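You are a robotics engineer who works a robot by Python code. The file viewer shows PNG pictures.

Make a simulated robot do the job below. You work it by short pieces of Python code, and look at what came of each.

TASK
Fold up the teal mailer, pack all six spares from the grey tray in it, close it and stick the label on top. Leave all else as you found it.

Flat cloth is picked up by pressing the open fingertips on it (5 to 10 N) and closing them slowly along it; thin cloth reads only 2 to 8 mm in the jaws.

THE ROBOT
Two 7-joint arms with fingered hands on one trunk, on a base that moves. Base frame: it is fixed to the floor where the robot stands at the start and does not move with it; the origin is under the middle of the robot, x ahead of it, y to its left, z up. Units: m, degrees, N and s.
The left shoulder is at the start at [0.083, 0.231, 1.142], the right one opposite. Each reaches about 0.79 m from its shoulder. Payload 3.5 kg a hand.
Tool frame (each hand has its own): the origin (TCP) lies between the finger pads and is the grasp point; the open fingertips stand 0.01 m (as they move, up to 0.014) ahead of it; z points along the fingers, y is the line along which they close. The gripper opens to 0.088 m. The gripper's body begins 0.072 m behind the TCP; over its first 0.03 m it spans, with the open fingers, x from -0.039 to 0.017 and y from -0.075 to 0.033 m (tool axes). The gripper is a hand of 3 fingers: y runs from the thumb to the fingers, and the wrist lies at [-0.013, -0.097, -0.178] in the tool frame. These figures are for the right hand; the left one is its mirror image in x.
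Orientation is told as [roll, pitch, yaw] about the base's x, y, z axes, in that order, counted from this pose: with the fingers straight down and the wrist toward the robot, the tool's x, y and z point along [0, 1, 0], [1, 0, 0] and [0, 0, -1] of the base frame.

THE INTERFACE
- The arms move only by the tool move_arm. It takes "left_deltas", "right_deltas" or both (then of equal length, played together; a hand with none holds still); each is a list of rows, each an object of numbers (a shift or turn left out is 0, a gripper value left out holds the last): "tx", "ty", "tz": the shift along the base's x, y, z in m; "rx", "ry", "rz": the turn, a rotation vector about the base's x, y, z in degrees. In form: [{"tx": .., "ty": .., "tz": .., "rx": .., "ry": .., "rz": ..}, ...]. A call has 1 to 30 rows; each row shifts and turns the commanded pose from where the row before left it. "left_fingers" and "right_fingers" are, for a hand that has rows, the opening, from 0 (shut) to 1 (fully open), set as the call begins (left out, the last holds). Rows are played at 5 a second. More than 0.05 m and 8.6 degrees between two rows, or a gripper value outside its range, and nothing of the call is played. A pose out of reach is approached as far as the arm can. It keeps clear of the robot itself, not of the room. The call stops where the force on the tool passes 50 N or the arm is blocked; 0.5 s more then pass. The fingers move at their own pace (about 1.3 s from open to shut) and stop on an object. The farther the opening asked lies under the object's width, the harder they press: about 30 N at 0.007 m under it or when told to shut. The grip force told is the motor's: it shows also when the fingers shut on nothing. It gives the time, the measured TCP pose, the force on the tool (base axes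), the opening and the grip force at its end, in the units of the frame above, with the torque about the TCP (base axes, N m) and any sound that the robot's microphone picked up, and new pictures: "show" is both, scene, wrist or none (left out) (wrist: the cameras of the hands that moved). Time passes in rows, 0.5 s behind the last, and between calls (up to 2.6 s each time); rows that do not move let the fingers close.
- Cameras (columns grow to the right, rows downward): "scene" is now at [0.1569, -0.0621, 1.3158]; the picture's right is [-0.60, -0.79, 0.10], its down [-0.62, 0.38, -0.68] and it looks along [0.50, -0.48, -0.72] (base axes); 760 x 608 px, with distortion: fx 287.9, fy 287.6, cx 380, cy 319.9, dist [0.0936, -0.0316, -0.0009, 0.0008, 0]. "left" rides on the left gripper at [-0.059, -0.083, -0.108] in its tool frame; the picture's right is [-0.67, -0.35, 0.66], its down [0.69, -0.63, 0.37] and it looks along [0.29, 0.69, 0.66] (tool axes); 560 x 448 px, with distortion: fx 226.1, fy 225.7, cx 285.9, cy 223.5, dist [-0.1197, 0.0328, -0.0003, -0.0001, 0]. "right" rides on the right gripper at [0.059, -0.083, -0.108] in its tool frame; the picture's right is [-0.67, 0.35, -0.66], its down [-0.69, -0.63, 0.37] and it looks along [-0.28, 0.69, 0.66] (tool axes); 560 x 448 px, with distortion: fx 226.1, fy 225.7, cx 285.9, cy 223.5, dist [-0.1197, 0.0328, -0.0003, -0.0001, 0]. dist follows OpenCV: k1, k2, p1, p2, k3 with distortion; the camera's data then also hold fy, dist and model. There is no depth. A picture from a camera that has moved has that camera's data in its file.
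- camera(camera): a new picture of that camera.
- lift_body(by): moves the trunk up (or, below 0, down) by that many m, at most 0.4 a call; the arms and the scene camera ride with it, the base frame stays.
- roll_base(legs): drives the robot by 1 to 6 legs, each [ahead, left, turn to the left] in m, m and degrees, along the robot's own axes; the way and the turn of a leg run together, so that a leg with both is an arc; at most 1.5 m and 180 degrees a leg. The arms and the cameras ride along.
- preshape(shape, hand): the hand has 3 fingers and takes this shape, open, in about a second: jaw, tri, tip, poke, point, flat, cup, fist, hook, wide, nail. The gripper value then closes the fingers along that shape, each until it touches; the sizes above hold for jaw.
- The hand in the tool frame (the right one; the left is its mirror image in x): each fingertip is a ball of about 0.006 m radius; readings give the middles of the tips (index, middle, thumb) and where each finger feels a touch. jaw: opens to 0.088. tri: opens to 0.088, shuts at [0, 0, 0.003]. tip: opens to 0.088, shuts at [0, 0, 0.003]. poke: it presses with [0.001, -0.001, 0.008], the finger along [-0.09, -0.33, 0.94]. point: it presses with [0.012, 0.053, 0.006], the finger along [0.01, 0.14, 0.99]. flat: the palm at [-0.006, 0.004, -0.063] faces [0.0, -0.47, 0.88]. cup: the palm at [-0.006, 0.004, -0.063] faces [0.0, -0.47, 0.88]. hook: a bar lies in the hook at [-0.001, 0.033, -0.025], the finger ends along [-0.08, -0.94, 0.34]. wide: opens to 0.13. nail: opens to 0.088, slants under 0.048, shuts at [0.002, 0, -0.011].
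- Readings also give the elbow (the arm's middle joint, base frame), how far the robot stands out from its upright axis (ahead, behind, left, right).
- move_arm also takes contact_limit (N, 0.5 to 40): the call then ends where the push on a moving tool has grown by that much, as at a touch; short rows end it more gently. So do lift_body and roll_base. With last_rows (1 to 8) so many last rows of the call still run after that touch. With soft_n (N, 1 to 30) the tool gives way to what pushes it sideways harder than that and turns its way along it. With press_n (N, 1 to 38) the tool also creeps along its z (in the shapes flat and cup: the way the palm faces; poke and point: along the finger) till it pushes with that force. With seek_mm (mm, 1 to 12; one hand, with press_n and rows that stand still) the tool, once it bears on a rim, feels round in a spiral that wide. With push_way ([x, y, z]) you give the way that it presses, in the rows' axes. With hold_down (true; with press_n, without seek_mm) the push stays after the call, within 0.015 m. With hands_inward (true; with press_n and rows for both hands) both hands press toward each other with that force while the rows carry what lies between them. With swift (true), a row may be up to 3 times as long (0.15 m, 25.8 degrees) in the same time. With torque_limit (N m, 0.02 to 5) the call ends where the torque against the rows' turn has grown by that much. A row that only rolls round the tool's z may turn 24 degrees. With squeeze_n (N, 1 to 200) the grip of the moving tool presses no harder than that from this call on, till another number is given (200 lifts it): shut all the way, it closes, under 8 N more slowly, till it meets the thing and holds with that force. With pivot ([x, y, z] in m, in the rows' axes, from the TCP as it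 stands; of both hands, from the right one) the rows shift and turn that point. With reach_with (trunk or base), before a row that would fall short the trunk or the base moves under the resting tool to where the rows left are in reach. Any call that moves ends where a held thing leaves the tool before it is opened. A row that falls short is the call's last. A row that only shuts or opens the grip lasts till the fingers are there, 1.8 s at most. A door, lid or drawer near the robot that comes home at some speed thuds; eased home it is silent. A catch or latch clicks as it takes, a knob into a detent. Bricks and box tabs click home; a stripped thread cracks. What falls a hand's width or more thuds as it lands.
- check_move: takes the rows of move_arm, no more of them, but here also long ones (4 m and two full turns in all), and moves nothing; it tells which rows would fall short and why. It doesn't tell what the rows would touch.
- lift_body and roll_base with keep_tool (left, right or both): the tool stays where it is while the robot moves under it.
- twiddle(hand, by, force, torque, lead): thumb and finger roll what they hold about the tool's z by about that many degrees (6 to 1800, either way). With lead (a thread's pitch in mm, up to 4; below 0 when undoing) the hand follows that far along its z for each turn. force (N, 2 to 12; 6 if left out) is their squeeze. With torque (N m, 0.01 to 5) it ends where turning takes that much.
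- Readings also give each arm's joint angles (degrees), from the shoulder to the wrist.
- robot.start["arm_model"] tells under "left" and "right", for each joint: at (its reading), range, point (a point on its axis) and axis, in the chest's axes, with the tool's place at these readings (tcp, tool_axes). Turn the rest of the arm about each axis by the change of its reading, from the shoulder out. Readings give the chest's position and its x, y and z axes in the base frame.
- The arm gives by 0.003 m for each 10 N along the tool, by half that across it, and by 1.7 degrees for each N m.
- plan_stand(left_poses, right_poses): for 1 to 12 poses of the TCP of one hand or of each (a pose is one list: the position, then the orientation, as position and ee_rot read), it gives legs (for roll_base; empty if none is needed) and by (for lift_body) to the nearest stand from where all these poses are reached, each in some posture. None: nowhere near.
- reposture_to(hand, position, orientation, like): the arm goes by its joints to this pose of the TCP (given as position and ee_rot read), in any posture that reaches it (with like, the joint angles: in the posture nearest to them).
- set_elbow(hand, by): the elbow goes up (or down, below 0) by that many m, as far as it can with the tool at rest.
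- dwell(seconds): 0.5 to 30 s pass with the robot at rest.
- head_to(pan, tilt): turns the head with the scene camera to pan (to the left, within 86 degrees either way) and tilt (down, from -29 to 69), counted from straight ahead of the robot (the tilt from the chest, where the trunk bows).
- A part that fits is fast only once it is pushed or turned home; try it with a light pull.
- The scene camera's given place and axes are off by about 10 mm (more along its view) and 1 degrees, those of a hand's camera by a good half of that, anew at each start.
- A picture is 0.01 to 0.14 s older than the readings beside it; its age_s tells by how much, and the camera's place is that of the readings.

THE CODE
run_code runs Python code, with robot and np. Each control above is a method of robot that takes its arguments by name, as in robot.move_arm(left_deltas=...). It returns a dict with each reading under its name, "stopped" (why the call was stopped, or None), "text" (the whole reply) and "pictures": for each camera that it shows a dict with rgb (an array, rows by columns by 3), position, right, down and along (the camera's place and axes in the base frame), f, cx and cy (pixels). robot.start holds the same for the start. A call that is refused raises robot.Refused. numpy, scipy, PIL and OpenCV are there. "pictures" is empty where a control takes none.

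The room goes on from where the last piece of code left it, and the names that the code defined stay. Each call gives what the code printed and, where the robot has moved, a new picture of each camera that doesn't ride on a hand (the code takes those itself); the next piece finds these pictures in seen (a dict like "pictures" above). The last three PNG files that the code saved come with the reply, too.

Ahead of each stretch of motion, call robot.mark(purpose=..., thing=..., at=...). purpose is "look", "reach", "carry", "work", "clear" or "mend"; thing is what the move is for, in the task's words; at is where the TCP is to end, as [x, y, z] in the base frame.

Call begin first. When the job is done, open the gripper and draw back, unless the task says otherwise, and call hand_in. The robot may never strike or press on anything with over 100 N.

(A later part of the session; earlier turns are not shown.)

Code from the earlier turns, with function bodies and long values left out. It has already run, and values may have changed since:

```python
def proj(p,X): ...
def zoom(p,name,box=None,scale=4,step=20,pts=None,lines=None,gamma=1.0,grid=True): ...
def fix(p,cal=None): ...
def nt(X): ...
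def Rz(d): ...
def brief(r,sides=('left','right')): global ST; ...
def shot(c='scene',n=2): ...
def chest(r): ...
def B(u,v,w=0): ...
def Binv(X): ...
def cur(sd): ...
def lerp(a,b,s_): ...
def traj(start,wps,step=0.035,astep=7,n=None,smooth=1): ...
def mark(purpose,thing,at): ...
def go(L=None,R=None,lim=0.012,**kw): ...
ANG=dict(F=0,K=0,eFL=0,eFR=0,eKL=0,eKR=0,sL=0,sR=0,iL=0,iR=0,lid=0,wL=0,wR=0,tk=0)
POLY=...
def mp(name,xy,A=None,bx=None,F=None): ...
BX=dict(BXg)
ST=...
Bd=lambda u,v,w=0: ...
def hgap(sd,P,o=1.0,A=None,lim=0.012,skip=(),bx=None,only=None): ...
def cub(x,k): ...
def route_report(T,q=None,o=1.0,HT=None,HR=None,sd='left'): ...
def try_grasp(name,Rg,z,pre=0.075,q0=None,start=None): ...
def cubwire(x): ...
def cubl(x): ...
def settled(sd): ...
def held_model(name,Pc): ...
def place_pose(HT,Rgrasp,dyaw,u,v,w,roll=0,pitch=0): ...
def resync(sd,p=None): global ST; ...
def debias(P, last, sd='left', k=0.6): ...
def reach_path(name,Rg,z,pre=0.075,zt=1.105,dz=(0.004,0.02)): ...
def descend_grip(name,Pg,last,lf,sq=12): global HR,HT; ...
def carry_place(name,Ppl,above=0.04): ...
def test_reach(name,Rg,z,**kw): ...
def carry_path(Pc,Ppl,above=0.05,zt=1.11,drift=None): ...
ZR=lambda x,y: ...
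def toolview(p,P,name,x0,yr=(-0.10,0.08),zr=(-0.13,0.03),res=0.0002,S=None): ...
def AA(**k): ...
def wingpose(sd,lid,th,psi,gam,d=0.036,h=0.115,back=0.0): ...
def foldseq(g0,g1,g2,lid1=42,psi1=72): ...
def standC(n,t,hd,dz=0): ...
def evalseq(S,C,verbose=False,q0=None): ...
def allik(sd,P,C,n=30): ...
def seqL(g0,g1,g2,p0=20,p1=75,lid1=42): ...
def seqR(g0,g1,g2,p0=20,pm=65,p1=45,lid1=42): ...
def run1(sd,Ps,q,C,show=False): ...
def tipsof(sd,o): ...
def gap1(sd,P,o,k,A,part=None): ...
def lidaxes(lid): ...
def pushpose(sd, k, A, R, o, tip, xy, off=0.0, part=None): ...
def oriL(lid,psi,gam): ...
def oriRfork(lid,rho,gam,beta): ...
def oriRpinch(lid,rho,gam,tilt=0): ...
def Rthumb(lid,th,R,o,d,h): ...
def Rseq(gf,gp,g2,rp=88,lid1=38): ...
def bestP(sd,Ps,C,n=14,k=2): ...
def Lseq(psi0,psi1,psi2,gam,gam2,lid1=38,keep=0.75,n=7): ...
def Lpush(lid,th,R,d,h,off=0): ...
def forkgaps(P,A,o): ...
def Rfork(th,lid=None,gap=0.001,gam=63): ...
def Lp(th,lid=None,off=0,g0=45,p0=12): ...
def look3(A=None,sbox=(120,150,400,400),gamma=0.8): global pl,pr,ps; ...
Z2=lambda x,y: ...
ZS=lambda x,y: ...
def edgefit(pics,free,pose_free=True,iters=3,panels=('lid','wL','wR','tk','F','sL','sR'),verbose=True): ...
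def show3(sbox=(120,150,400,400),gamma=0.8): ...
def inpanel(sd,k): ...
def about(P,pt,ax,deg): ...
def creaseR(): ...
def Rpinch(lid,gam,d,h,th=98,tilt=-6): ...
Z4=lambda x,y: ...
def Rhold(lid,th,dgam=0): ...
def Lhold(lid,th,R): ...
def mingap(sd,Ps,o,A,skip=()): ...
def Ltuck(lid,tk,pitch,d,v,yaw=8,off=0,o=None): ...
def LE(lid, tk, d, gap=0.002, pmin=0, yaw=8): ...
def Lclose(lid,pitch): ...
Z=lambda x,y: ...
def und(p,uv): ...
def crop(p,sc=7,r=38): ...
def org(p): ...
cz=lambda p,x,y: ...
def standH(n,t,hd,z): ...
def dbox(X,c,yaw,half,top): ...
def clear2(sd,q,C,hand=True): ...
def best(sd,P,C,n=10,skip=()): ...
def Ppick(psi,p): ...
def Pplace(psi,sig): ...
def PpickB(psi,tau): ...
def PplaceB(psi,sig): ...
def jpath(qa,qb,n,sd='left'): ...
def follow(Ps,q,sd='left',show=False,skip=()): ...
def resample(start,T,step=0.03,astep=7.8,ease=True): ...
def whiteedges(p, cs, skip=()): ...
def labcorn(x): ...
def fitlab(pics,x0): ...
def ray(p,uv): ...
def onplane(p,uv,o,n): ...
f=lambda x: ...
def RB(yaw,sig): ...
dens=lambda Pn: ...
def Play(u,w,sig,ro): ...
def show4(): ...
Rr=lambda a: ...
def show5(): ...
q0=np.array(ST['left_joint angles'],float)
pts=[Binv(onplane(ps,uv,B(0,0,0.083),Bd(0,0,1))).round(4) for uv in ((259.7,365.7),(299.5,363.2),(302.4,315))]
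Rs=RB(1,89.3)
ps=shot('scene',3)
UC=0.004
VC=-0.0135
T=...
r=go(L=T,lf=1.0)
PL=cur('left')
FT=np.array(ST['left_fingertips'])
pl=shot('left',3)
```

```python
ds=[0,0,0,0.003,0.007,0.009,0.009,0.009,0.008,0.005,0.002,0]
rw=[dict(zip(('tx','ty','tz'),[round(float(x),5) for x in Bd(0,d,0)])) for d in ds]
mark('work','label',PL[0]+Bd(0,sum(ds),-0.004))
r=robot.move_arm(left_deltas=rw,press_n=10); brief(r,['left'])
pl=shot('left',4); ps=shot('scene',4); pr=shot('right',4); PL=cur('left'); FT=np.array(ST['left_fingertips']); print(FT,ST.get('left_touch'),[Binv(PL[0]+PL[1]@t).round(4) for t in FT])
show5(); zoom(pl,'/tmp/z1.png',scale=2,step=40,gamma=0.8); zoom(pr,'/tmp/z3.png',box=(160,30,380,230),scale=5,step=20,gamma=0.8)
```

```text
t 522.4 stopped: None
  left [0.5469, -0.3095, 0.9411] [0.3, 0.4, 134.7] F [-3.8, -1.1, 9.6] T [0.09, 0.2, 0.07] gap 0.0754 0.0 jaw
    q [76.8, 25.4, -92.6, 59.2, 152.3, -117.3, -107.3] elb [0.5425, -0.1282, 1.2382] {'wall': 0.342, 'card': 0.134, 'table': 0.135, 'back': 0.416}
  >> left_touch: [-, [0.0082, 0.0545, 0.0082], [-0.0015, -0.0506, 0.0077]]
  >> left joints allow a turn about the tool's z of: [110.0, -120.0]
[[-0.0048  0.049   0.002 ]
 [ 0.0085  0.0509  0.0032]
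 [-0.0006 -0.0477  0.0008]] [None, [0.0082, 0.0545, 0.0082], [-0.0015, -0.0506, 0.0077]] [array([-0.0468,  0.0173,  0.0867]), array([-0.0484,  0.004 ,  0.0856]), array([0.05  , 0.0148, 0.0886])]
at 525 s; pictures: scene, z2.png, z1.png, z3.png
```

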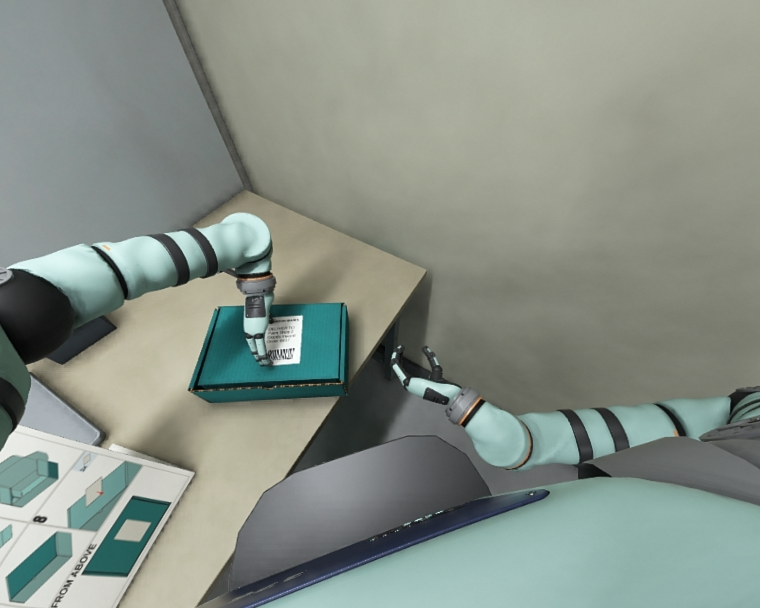

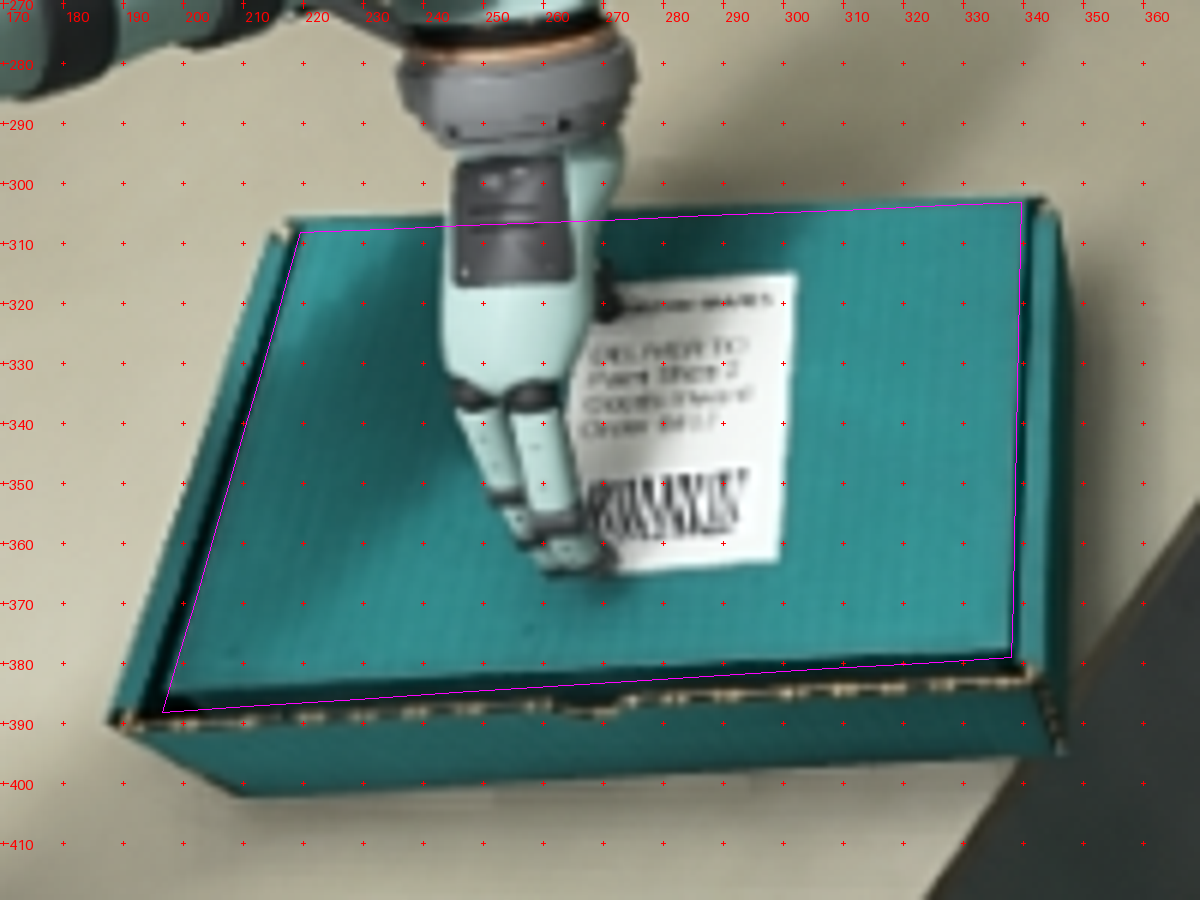

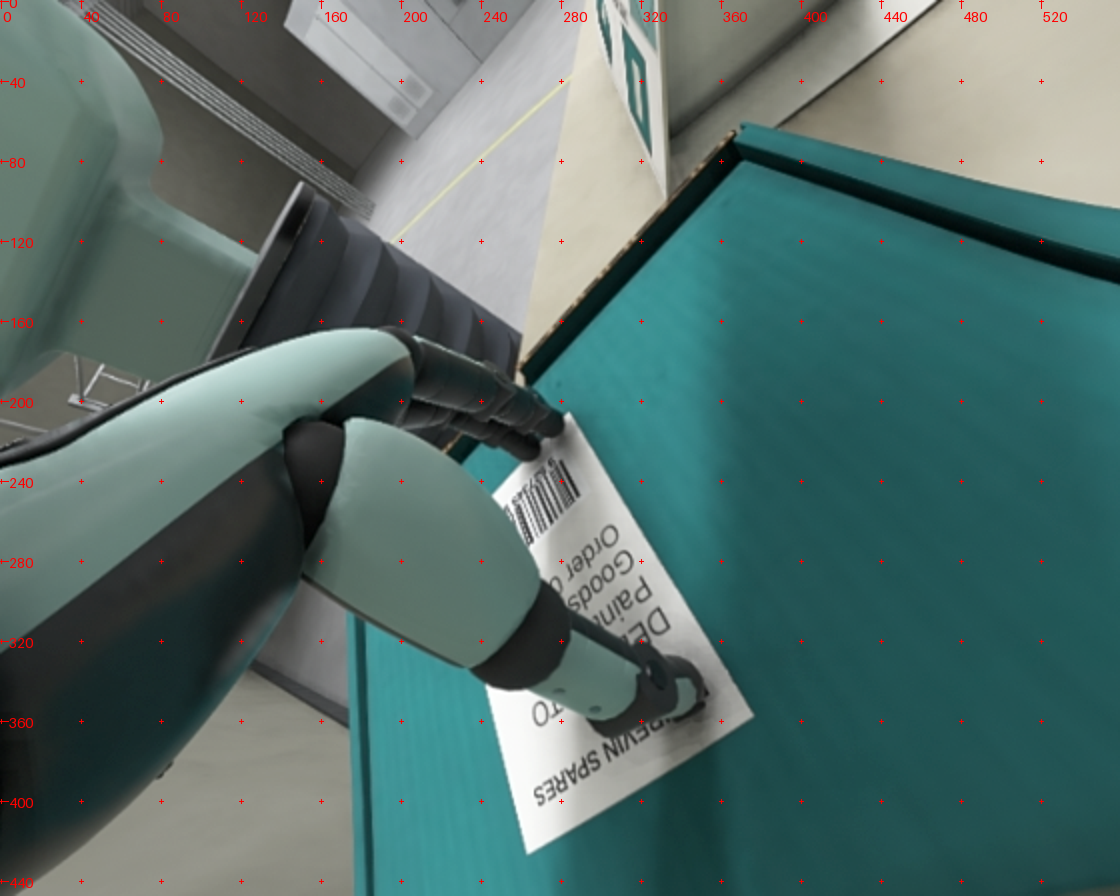

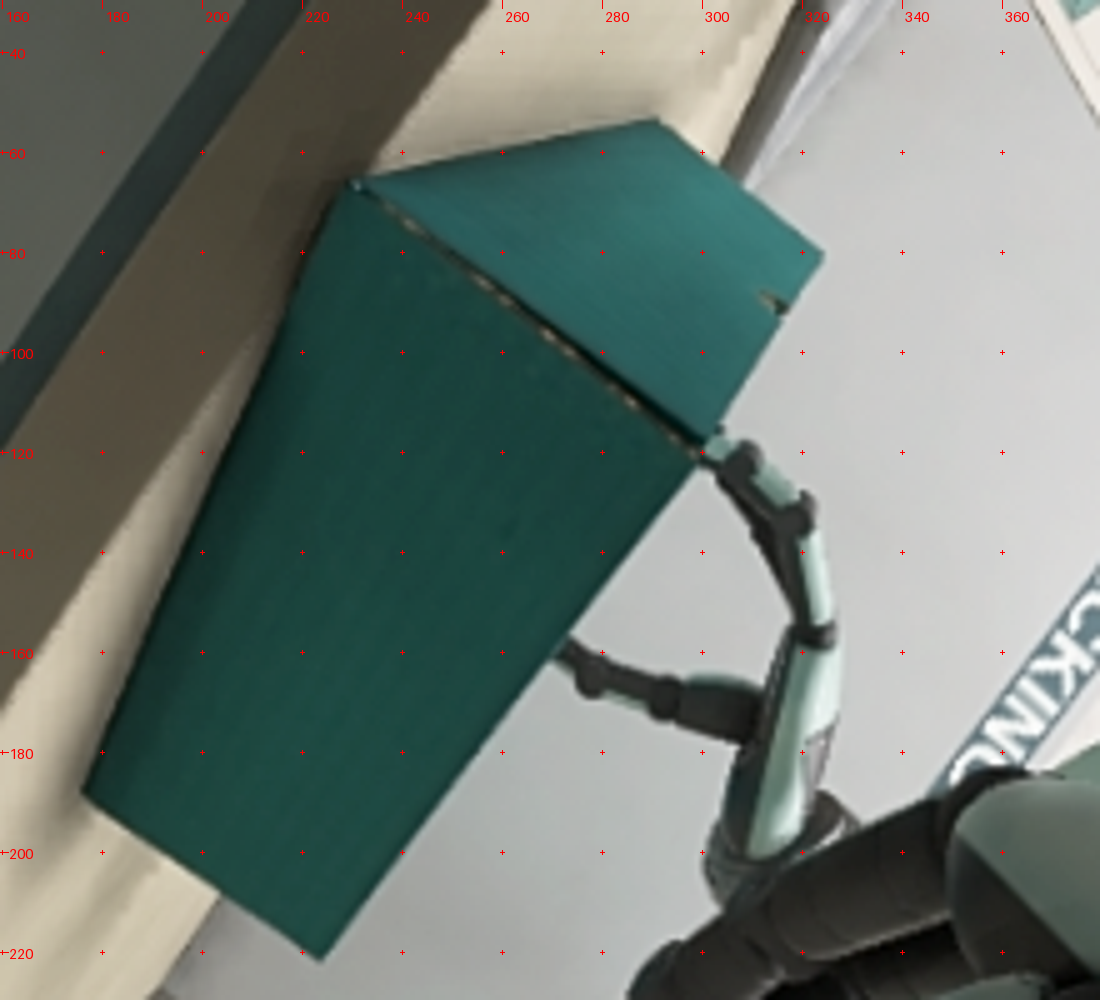

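```python
ds=[0.003,0.002,0,0,-0.003,-0.007,-0.01,-0.011,-0.011,-0.009,-0.005,-0.002]
rw=[dict(zip(('tx','ty','tz'),[round(float(x),5) for x in Bd(0,d,0)])) for d in ds]
mark('work','label',PL[0]+Bd(0,sum(ds),0))
r=robot.move_arm(left_deltas=rw,left_fingers=0.36,press_n=10); brief(r,['left'])
pl=shot('left',4); ps=shot('scene',4); pr=shot('right',4); PL=cur('left'); FT=np.array(ST['left_fingertips']); print(FT,ST.get('left_touch'),[Binv(PL[0]+PL[1]@t).round(4) for t in FT])
show5(); zoom(pl,'/tmp/z1.png',scale=2,step=40,gamma=0.8)
```

```text
t 527.2 stopped: stopped in row 10 (left hand): the held thing left the tool; the commanded pose is now the measured one
  left [0.5252, -0.3311, 0.9437] [0.2, 0.1, 134.5] F [-1.6, 0.5, 4.3] T [-0.02, -0.06, 0.0] gap 0.0289 0.0 jaw
    q [77.5, 21.6, -91.9, 58.1, 153.0, -117.7, -104.2] elb [0.5329, -0.1485, 1.2356] {'wall': 0.322, 'card': 0.147, 'table': 0.137, 'back': 0.442}
  >> left_touch: [[-0.0082, 0.023, 0.0092], -, [-0.0025, -0.0224, 0.0085]]
  >> left joints allow a turn about the tool's z of: [110.0, -120.0]
  >> stopped in row 10 (left hand): the held thing left the tool; the commanded pose is now the measured one
[[-0.0055  0.0216  0.0038]
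 [ 0.0092  0.0179  0.0035]
 [-0.0001 -0.0199  0.0019]] [[-0.0082, 0.023, 0.0092], None, [-0.0025, -0.0224, 0.0085]] [array([-0.0188, -0.012 ,  0.0878]), array([-0.0149, -0.0267,  0.0882]), array([ 0.0228, -0.0169,  0.0898])]
at 527 s; pictures: scene, z2.png, z3.png, z1.png
```

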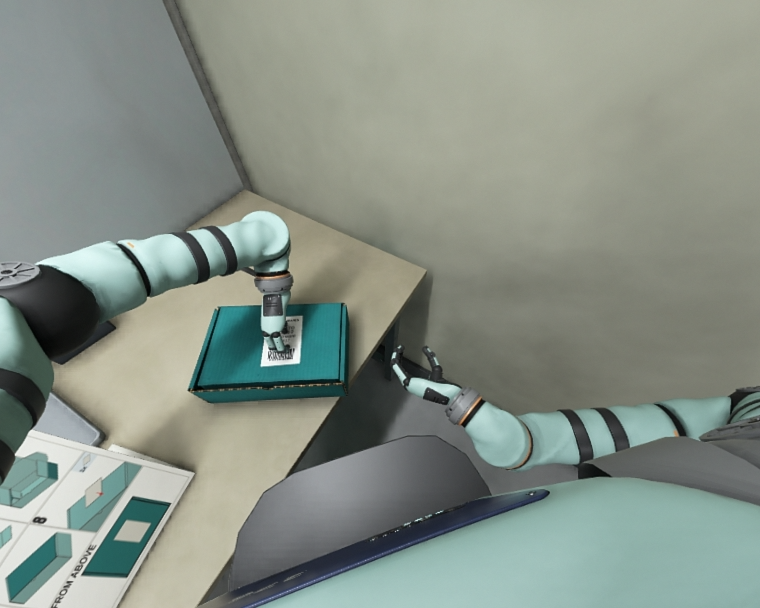

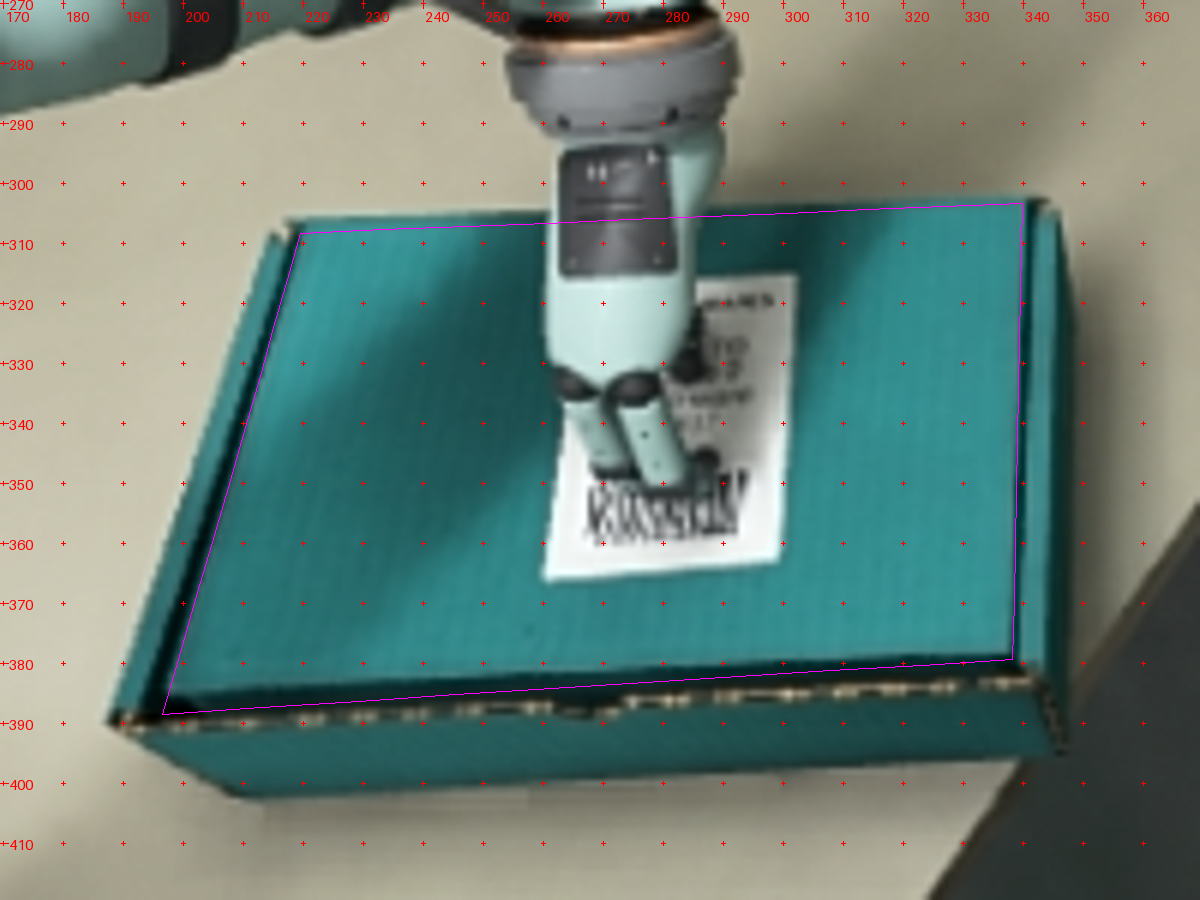

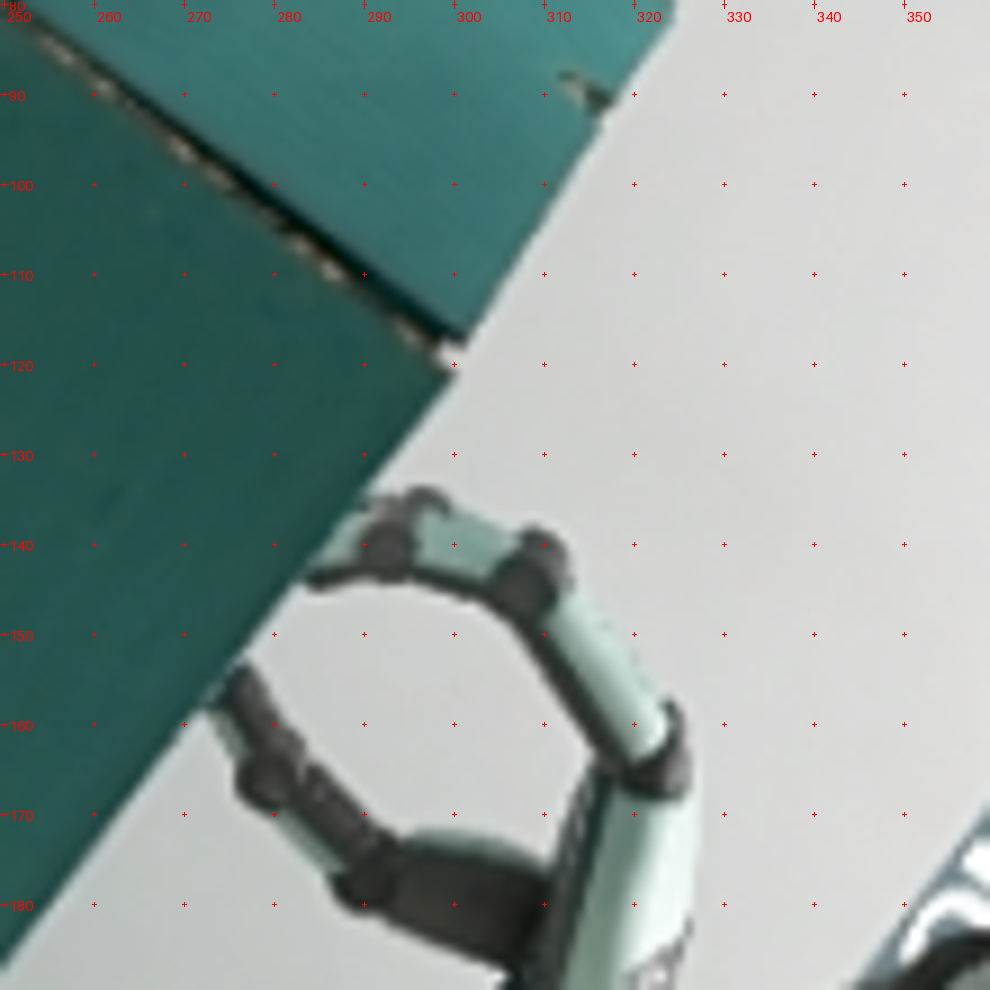

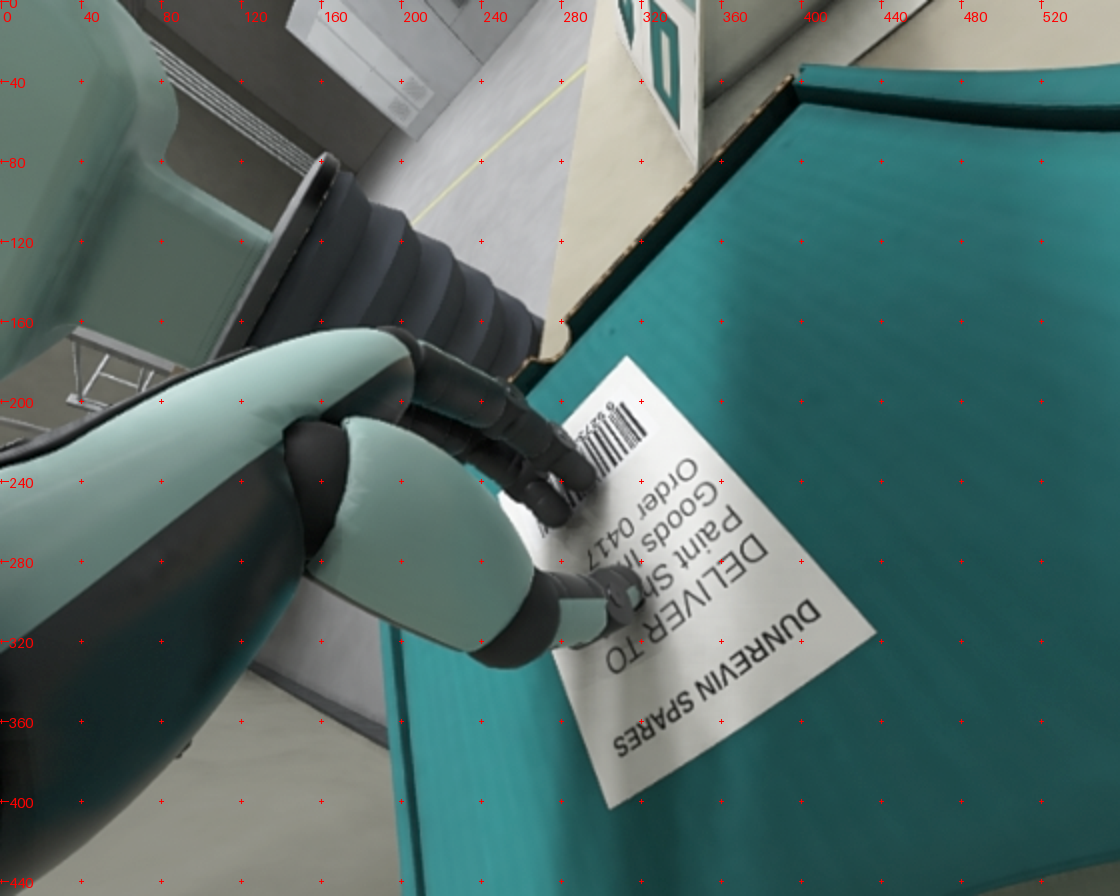

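```python
resync('left'); PL=cur('left')
ds=[0,-0.003,-0.006,-0.007,-0.005,-0.003,0]
rw=[dict(zip(('tx','ty','tz'),[round(float(x),5) for x in Bd(0,d,0)])) for d in ds]
mark('work','label',PL[0]+Bd(0,sum(ds),0))
r=robot.move_arm(left_deltas=rw,press_n=10); brief(r,['left'])
pl=shot('left',4); ps=shot('scene',4); pr=shot('right',4); resync('left'); PL=cur('left'); FT=np.array(ST['left_fingertips']); print(FT,ST.get('left_touch'),[Binv(PL[0]+PL[1]@t).round(4) for t in FT])
edgefit([ps,pr],[],iters=3,panels=('F','K','sL','sR')); print('corner',nt(B(-0.095,-0.145)))
zoom(pl,'/tmp/z1.png',scale=2,step=40,gamma=0.8)
# plan: slide the box back from the table's edge with the fingertips on its front wall
q0=np.array(ST['left_joint angles'],float); C=chest(ST); VP=-0.045; OP=0.5; tp=tipsof('left',OP)
def Pf(u,w,sig,v=VP):
    R=RB(0,sig); return (B(u,v,w)-R@((tp['index']+tp['middle'])/2),R)
W=[(PL[0]+[0,0,0.012],PL[1]),Pf(-0.07,0.108,72),Pf(-0.118,0.098,58),Pf(-0.116,0.066,52)]
TN=[(PL[0]+[0,0,0.005],PL[1])]; TN+=traj(TN[0],W,step=0.018,astep=7)
TP_=[Pf(u,0.065,52) for u in (-0.108,-0.099,-0.087,-0.074,-0.061,-0.050,-0.042,-0.038)]
print(len(TN),follow(TN+TP_,q0),mingap('left',traj(TN[0],W,step=0.003)[2:],OP,ANG),hgap('left',Pf(-0.1015,0.065,52),OP,lim=0.02))
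```

```text
resync left [-0.5 -1.9 -1.8] [-0.1 -0.3 -0.1] box [ 0.0039 -0.0189  0.0899]
t 529.1 stopped: None
  left [0.5099, -0.3476, 0.9454] [-0.1, 0.8, 134.6] F [3.2, 1.5, 8.0] T [-0.12, -0.23, 0.13] gap 0.0333 0.0 jaw
    q [78.0, 18.7, -91.5, 56.8, 152.7, -117.2, -102.4] elb [0.5244, -0.162, 1.2352] {'wall': 0.311, 'card': 0.157, 'table': 0.137, 'back': 0.46}
  >> left_touch: [-, -, [-0.0019, -0.0294, 0.0095]]
  >> left joints allow a turn about the tool's z of: [110.0, -110.0]
resync left [-0.4 -1.1 -2.7] [ 0.1 -0.1 -0. ] box [ 0.0048 -0.0407  0.0907]
[[-0.0052  0.0215  0.0029]
 [ 0.0099  0.021   0.0035]
 [ 0.0017 -0.0252  0.003 ]] [None, None, [-0.0019, -0.0294, 0.0095]] [array([-0.0168, -0.0358,  0.0875]), array([-0.016 , -0.0509,  0.0869]), array([ 0.03  , -0.0421,  0.0881])]
edgefit {} [ 0.5357 -0.3152  0.852 ] -47.22 nt [ 0.476 -0.399  0.852] n [{'F': 53, 'K': 49, 'sL': 38, 'sR': 39}, {'F': 95, 'K': 46, 'sL': 26, 'sR': 73}] med 0.73
corner [ 0.303 -0.399  0.852]
9 (array([ 73.136 ,  36.8302, -91.244 , 104.7265,  95.826 , -82.8992, -83.7554]), {'err': 0.0002, 'mg': 11, 'dq': 13, 'm6': 83, 'card': 0.087, 'box': 0.033, 'torso': 0.124, 'tray': 0.313}) {'lid': (11.9, 'middle0'), 'F': (13.8, 'middle0'), 'tk': (17.6, 'index0')} {'F': (0.6, 'middle0'), 'lid': (12.1, 'index0'), 'tk': (4.5, 'middle0')}
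at 529 s; pictures: scene, z1.png
```

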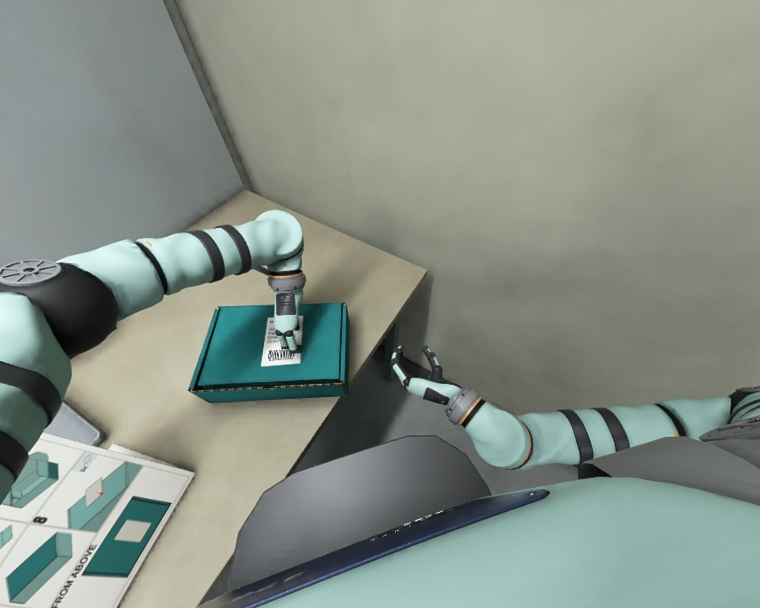

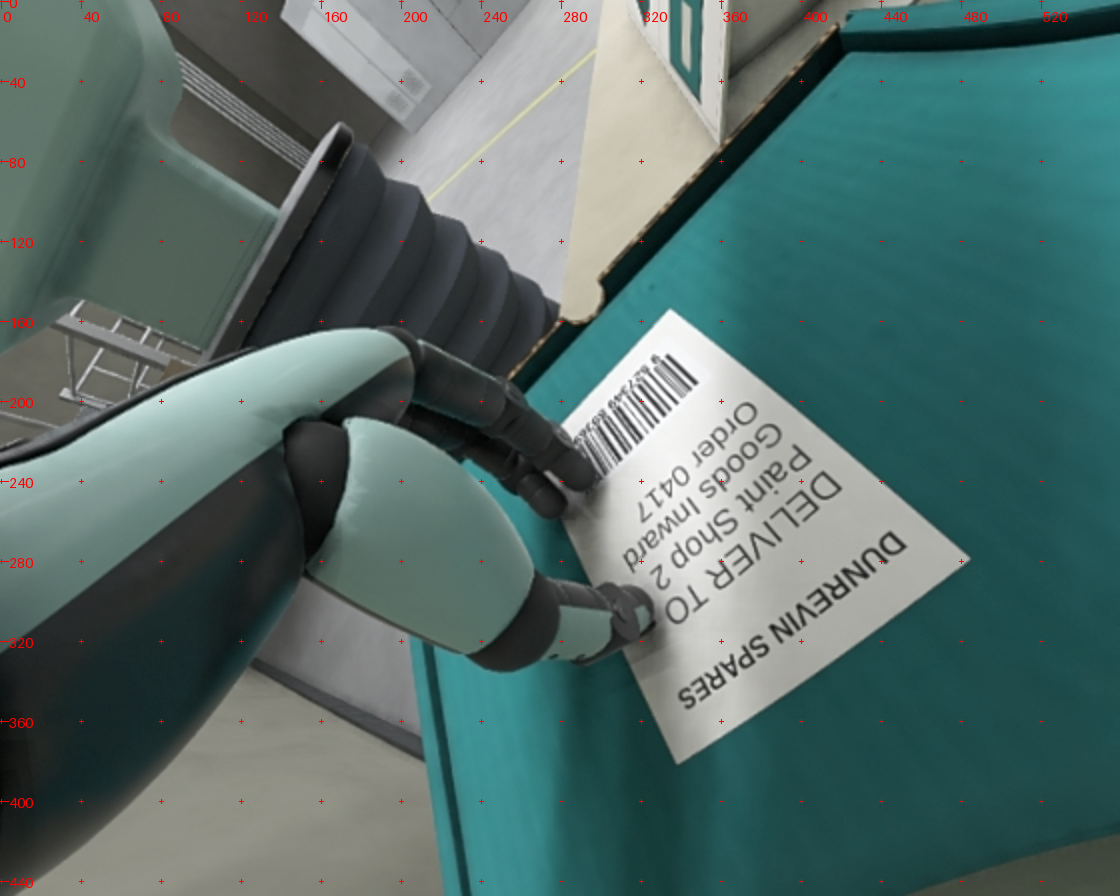

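```python
mark('mend','mailer back from the table edge',TP_[-1][0])
r=go(L=TN+TP_,lf=OP)
pl=shot('left',4); ps=shot('scene',4); pr=shot('right',4); PL=cur('left')
BXold=dict(BX); BX['c']=B(0.061,0,0); BX['psi']+=2
edgefit([ps,pr],[],iters=5,panels=('F','K','sL','sR')); print('moved',((BX['c']-BXold['c'])@Rz(BXold['psi'])).round(4),BX['psi']-BXold['psi'],'corner',nt(B(-0.095,-0.145)),Binv(PL[0]))
Wd=[mp('lid',np.c_[np.array(POLY['lid']+POLY['lid'][:1]),np.full(5,-0.0024)])]
zoom(pl,'/tmp/z1.png',scale=2,step=40,gamma=0.8); zoom(ps,'/tmp/z2.png',box=(170,250,390,410),scale=5,step=20,gamma=0.9,lines=[proj(fix(ps),dens(w)) for w in Wd])
```

```text
sim left 17 rows, err 0.000 margin 11 {'wall': 0.307, 'card': 0.087, 'table': 0.122, 'back': 0.404} [ 73.  37. -91. 105.  96. -83. -84.] [ 0.57 -0.07  1.24]
t 533.0 stopped: None
  left [0.4916, -0.3291, 0.9345] [0.7, 37.0, 133.1] F [-1.9, -0.3, -0.4] T [0.03, 0.03, 0.02] gap 0.0442 0.0 jaw
    q [71.6, 37.5, -89.6, 105.3, 96.3, -84.2, -84.1] elb [0.567, -0.0639, 1.2352] {'wall': 0.435, 'card': 0.09, 'table': 0.123, 'back': 0.414}
  >> left_touch: [[-0.0067, 0.0239, 0.0055], -, -]
  >> left joints allow a turn about the tool's z of: [190.0, -170.0]
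    box left [-0.0197 -0.0418  0.0825] miss mm [-0.6  2.4 -1.6]
edgefit {} [ 0.5811 -0.3463  0.852 ] -38.4 nt [ 0.516 -0.438  0.852] n [{'F': 57, 'K': 29, 'sL': 22, 'sR': 40}, {'F': 91, 'K': 55, 'sL': 37, 'sR': 76}] med 0.74
moved [0.0537 0.0121 0.    ] 8.821133136551353 corner [ 0.345 -0.464  0.852] [-0.0809 -0.0421  0.0825]
at 533 s; pictures: scene, z1.png, z2.png
```

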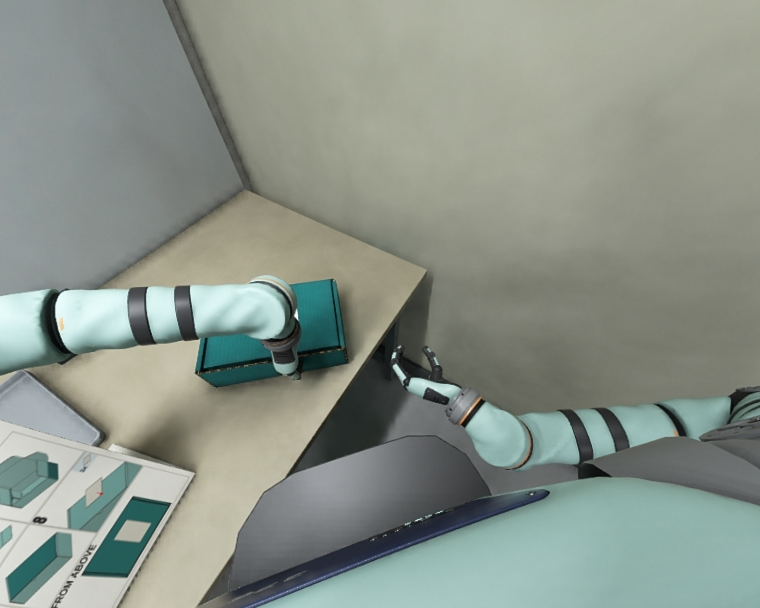

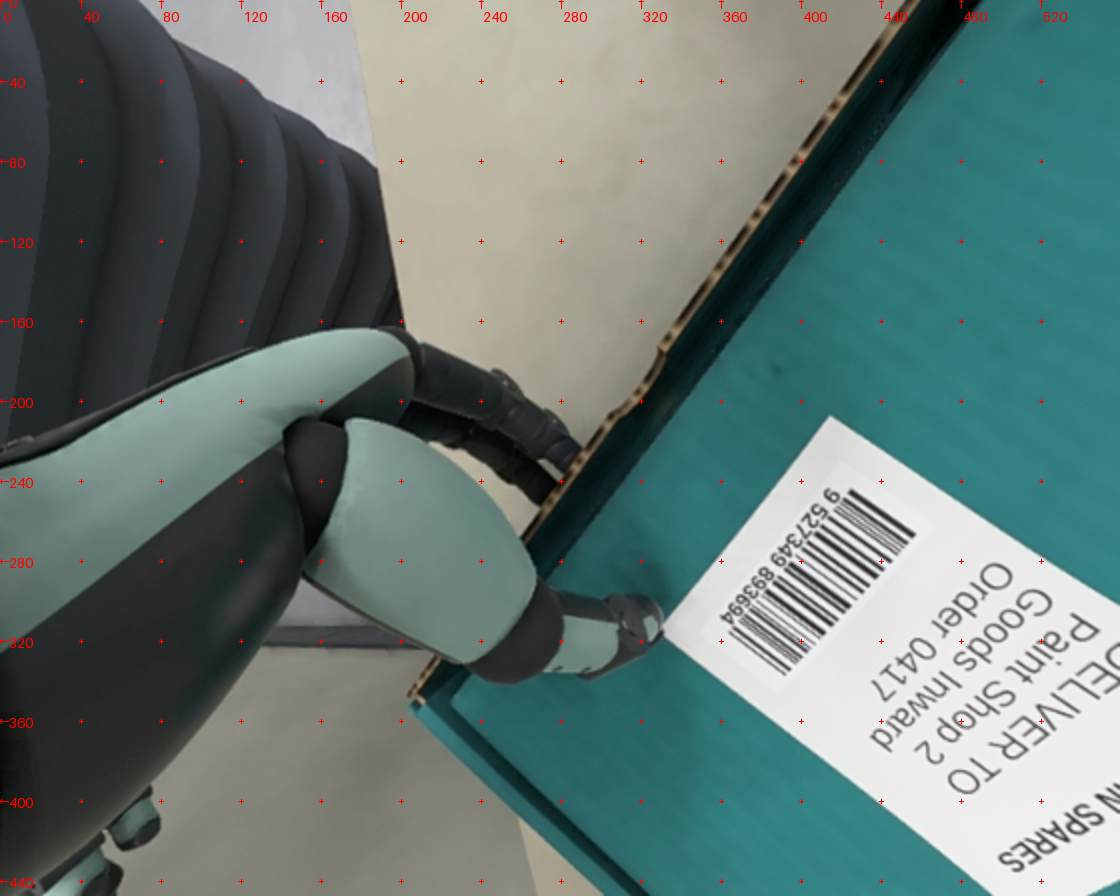

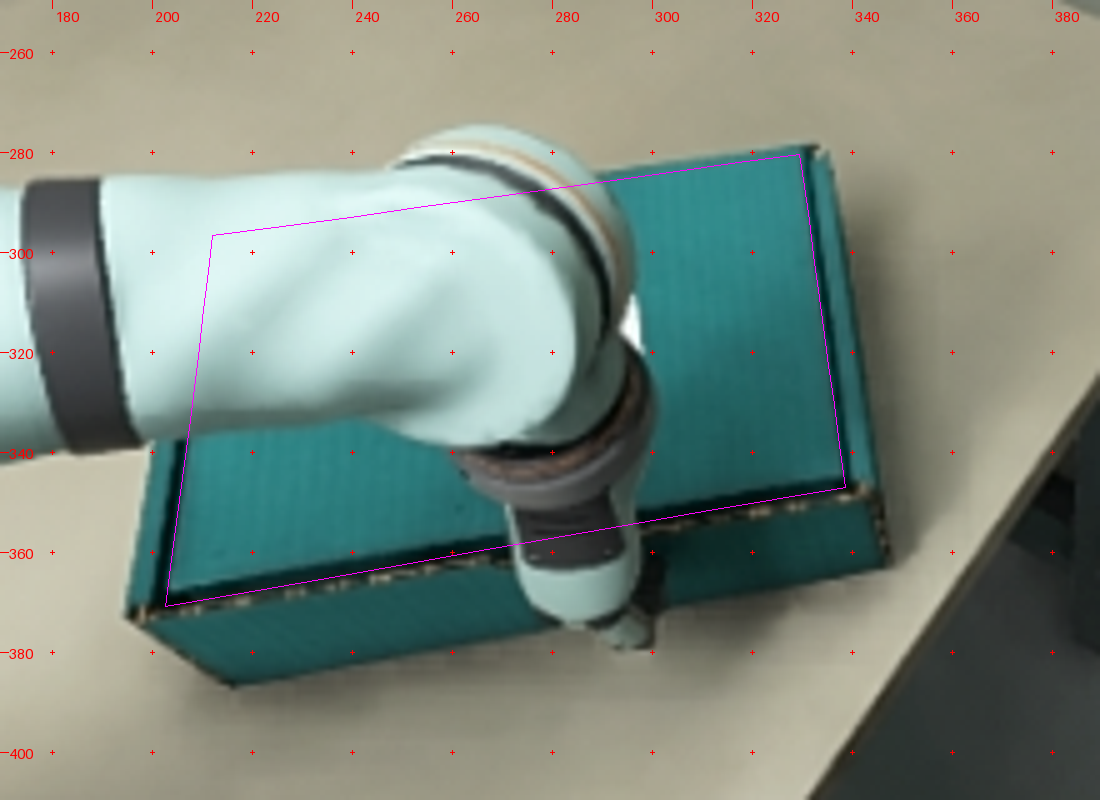

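```python
q0=np.array(ST['left_joint angles'],float); C=chest(ST)
for end in ((-0.14,0.10,0.26),(-0.15,0.05,0.24),(-0.10,0.16,0.28),(-0.16,-0.02,0.22)):
  for sig in (52,62):
    W=[(PL[0]+Bd(-0.03,0.003,0.022),PL[1]),(B(*end),RB(-5,sig))]
    T=[(PL[0]+Bd(-0.006,0,0.002),PL[1])]; T+=traj(T[0],W,step=0.03,astep=6)
    q,rep=follow(T,q0); print(end,sig,len(T),q.round(0),rep,mingap('left',T[1:],1.0,ANG))
```

```text
(-0.14, 0.1, 0.26) 52 10 [ 86.  78. -83. 135. 121. -91. -89.] {'err': 0.0, 'mg': 9, 'dq': 6, 'm6': 84, 'card': 0.09, 'box': 0.045, 'torso': 0.169, 'tray': 0.313} {}
(-0.14, 0.1, 0.26) 62 10 [ 89.  74. -85. 127. 134. -98. -92.] {'err': 0.0, 'mg': 17, 'dq': 6, 'm6': 84, 'card': 0.09, 'box': 0.045, 'torso': 0.173, 'tray': 0.313} {}
(-0.15, 0.05, 0.24) 52 8 [ 87.  67. -85. 136. 116. -90. -77.] {'err': 0.0, 'mg': 8, 'dq': 7, 'm6': 84, 'card': 0.09, 'box': 0.045, 'torso': 0.152, 'tray': 0.313} {}
(-0.15, 0.05, 0.24) 62 8 [ 89.  65. -86. 129. 130. -94. -82.] {'err': 0.0, 'mg': 15, 'dq': 7, 'm6': 84, 'card': 0.09, 'box': 0.045, 'torso': 0.171, 'tray': 0.313} {}
(-0.1, 0.16, 0.28) 52 11 [  85.   84.  -81.  124.  127.  -95. -104.] {'err': 0.0, 'mg': 18, 'dq': 7, 'm6': 84, 'card': 0.09, 'box': 0.045, 'torso': 0.174, 'tray': 0.313} {}
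(-0.1, 0.16, 0.28) 62 11 [  89.   79.  -85.  116.  139. -104. -104.] {'err': 0.0, 'mg': 23, 'dq': 7, 'm6': 84, 'card': 0.09, 'box': 0.045, 'torso': 0.175, 'tray': 0.313} {}
(-0.16, -0.02, 0.22) 52 7 [ 88.  51. -87. 133. 112. -91. -63.] {'err': 0.0, 'mg': 11, 'dq': 6, 'm6': 84, 'card': 0.09, 'box': 0.045, 'torso': 0.12, 'tray': 0.313} {}
(-0.16, -0.02, 0.22) 62 7 [ 89.  50. -86. 126. 126. -92. -71.] {'err': 0.0, 'mg': 18, 'dq': 6, 'm6': 84, 'card': 0.09, 'box': 0.045, 'torso': 0.143, 'tray': 0.313} {}
at 533 s; pictures: none, as the robot has not moved
```

```python
W=[(PL[0]+Bd(-0.03,0.003,0.022),PL[1]),(B(-0.135,0.10,0.26),RB(-5,62))]
T=[(PL[0]+Bd(-0.006,0,0.002),PL[1])]; T+=traj(T[0],W,step=0.03,astep=6); T=T[:-1]+[lerp(T[-2],T[-1],0.7),T[-1]]
PR=cur('right')
mark('clear','mailer',T[-1][0])
r=go(L=T,R=[PR]*len(T),lf=1.0,rf=1.0)
pl=shot('left',4); ps=shot('scene',4); pr=shot('right',4)
zoom(pl,'/tmp/z1.png',scale=2,step=40,gamma=0.8,grid=False); zoom(ps,'/tmp/z2.png',box=(0,200,440,480),scale=2.8,step=20,gamma=0.9,grid=False); zoom(pr,'/tmp/z3.png',box=(120,20,420,260),scale=3.5,step=20,gamma=0.8,grid=False)
```

```text
sim left 10 rows, err 0.000 margin 18 {'wall': 0.437, 'card': 0.09, 'table': 0.123, 'back': 0.384} [ 89.  74. -85. 126. 134. -98. -92.] [0.56 0.08 1.38]
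sim right 10 rows, err 0.000 margin 15 {'wall': 0.227, 'card': 0.424, 'table': 0.186, 'back': 0.839} [  5.  58. -72. 129. -66. -55.  42.] [-0.11 -0.6   1.11]
t 536.1 stopped: None
  left [0.539, -0.1829, 1.1115] [-0.2, 28.2, 136.2] F [-0.4, -0.4, 0.2] T [0.02, 0.02, 0.01] gap 0.087 0.0 jaw
    q [88.9, 74.1, -85.1, 127.0, 133.9, -97.9, -92.0] elb [0.5641, 0.086, 1.3791] {'wall': 0.544, 'card': 0.174, 'table': 0.306, 'back': 0.391}
  right [0.2935, -0.4663, 0.9794] [-81.4, -5.3, 48.1] F [-0.3, -0.5, 0.5] T [-0.01, 0.02, 0.0] gap 0.0868 0.0 jaw
    q [4.8, 57.7, -72.0, 129.7, -65.5, -55.7, 41.7] elb [-0.1085, -0.6006, 1.1136] {'wall': 0.228, 'card': 0.423, 'table': 0.187, 'back': 0.84}
  >> left joints allow a turn about the tool's z of: [80.0, -110.0]
  >> right joints allow a turn about the tool's z of: [90.0, -250.0]
    box left [-0.1345  0.1019  0.2595] miss mm [ 1.6  1.2 -0.5]
    box right [-0.1509 -0.2727  0.1274] miss mm [-0.5  1.2  1.2]
at 536 s; pictures: scene, z1.png, z2.png, z3.png
```

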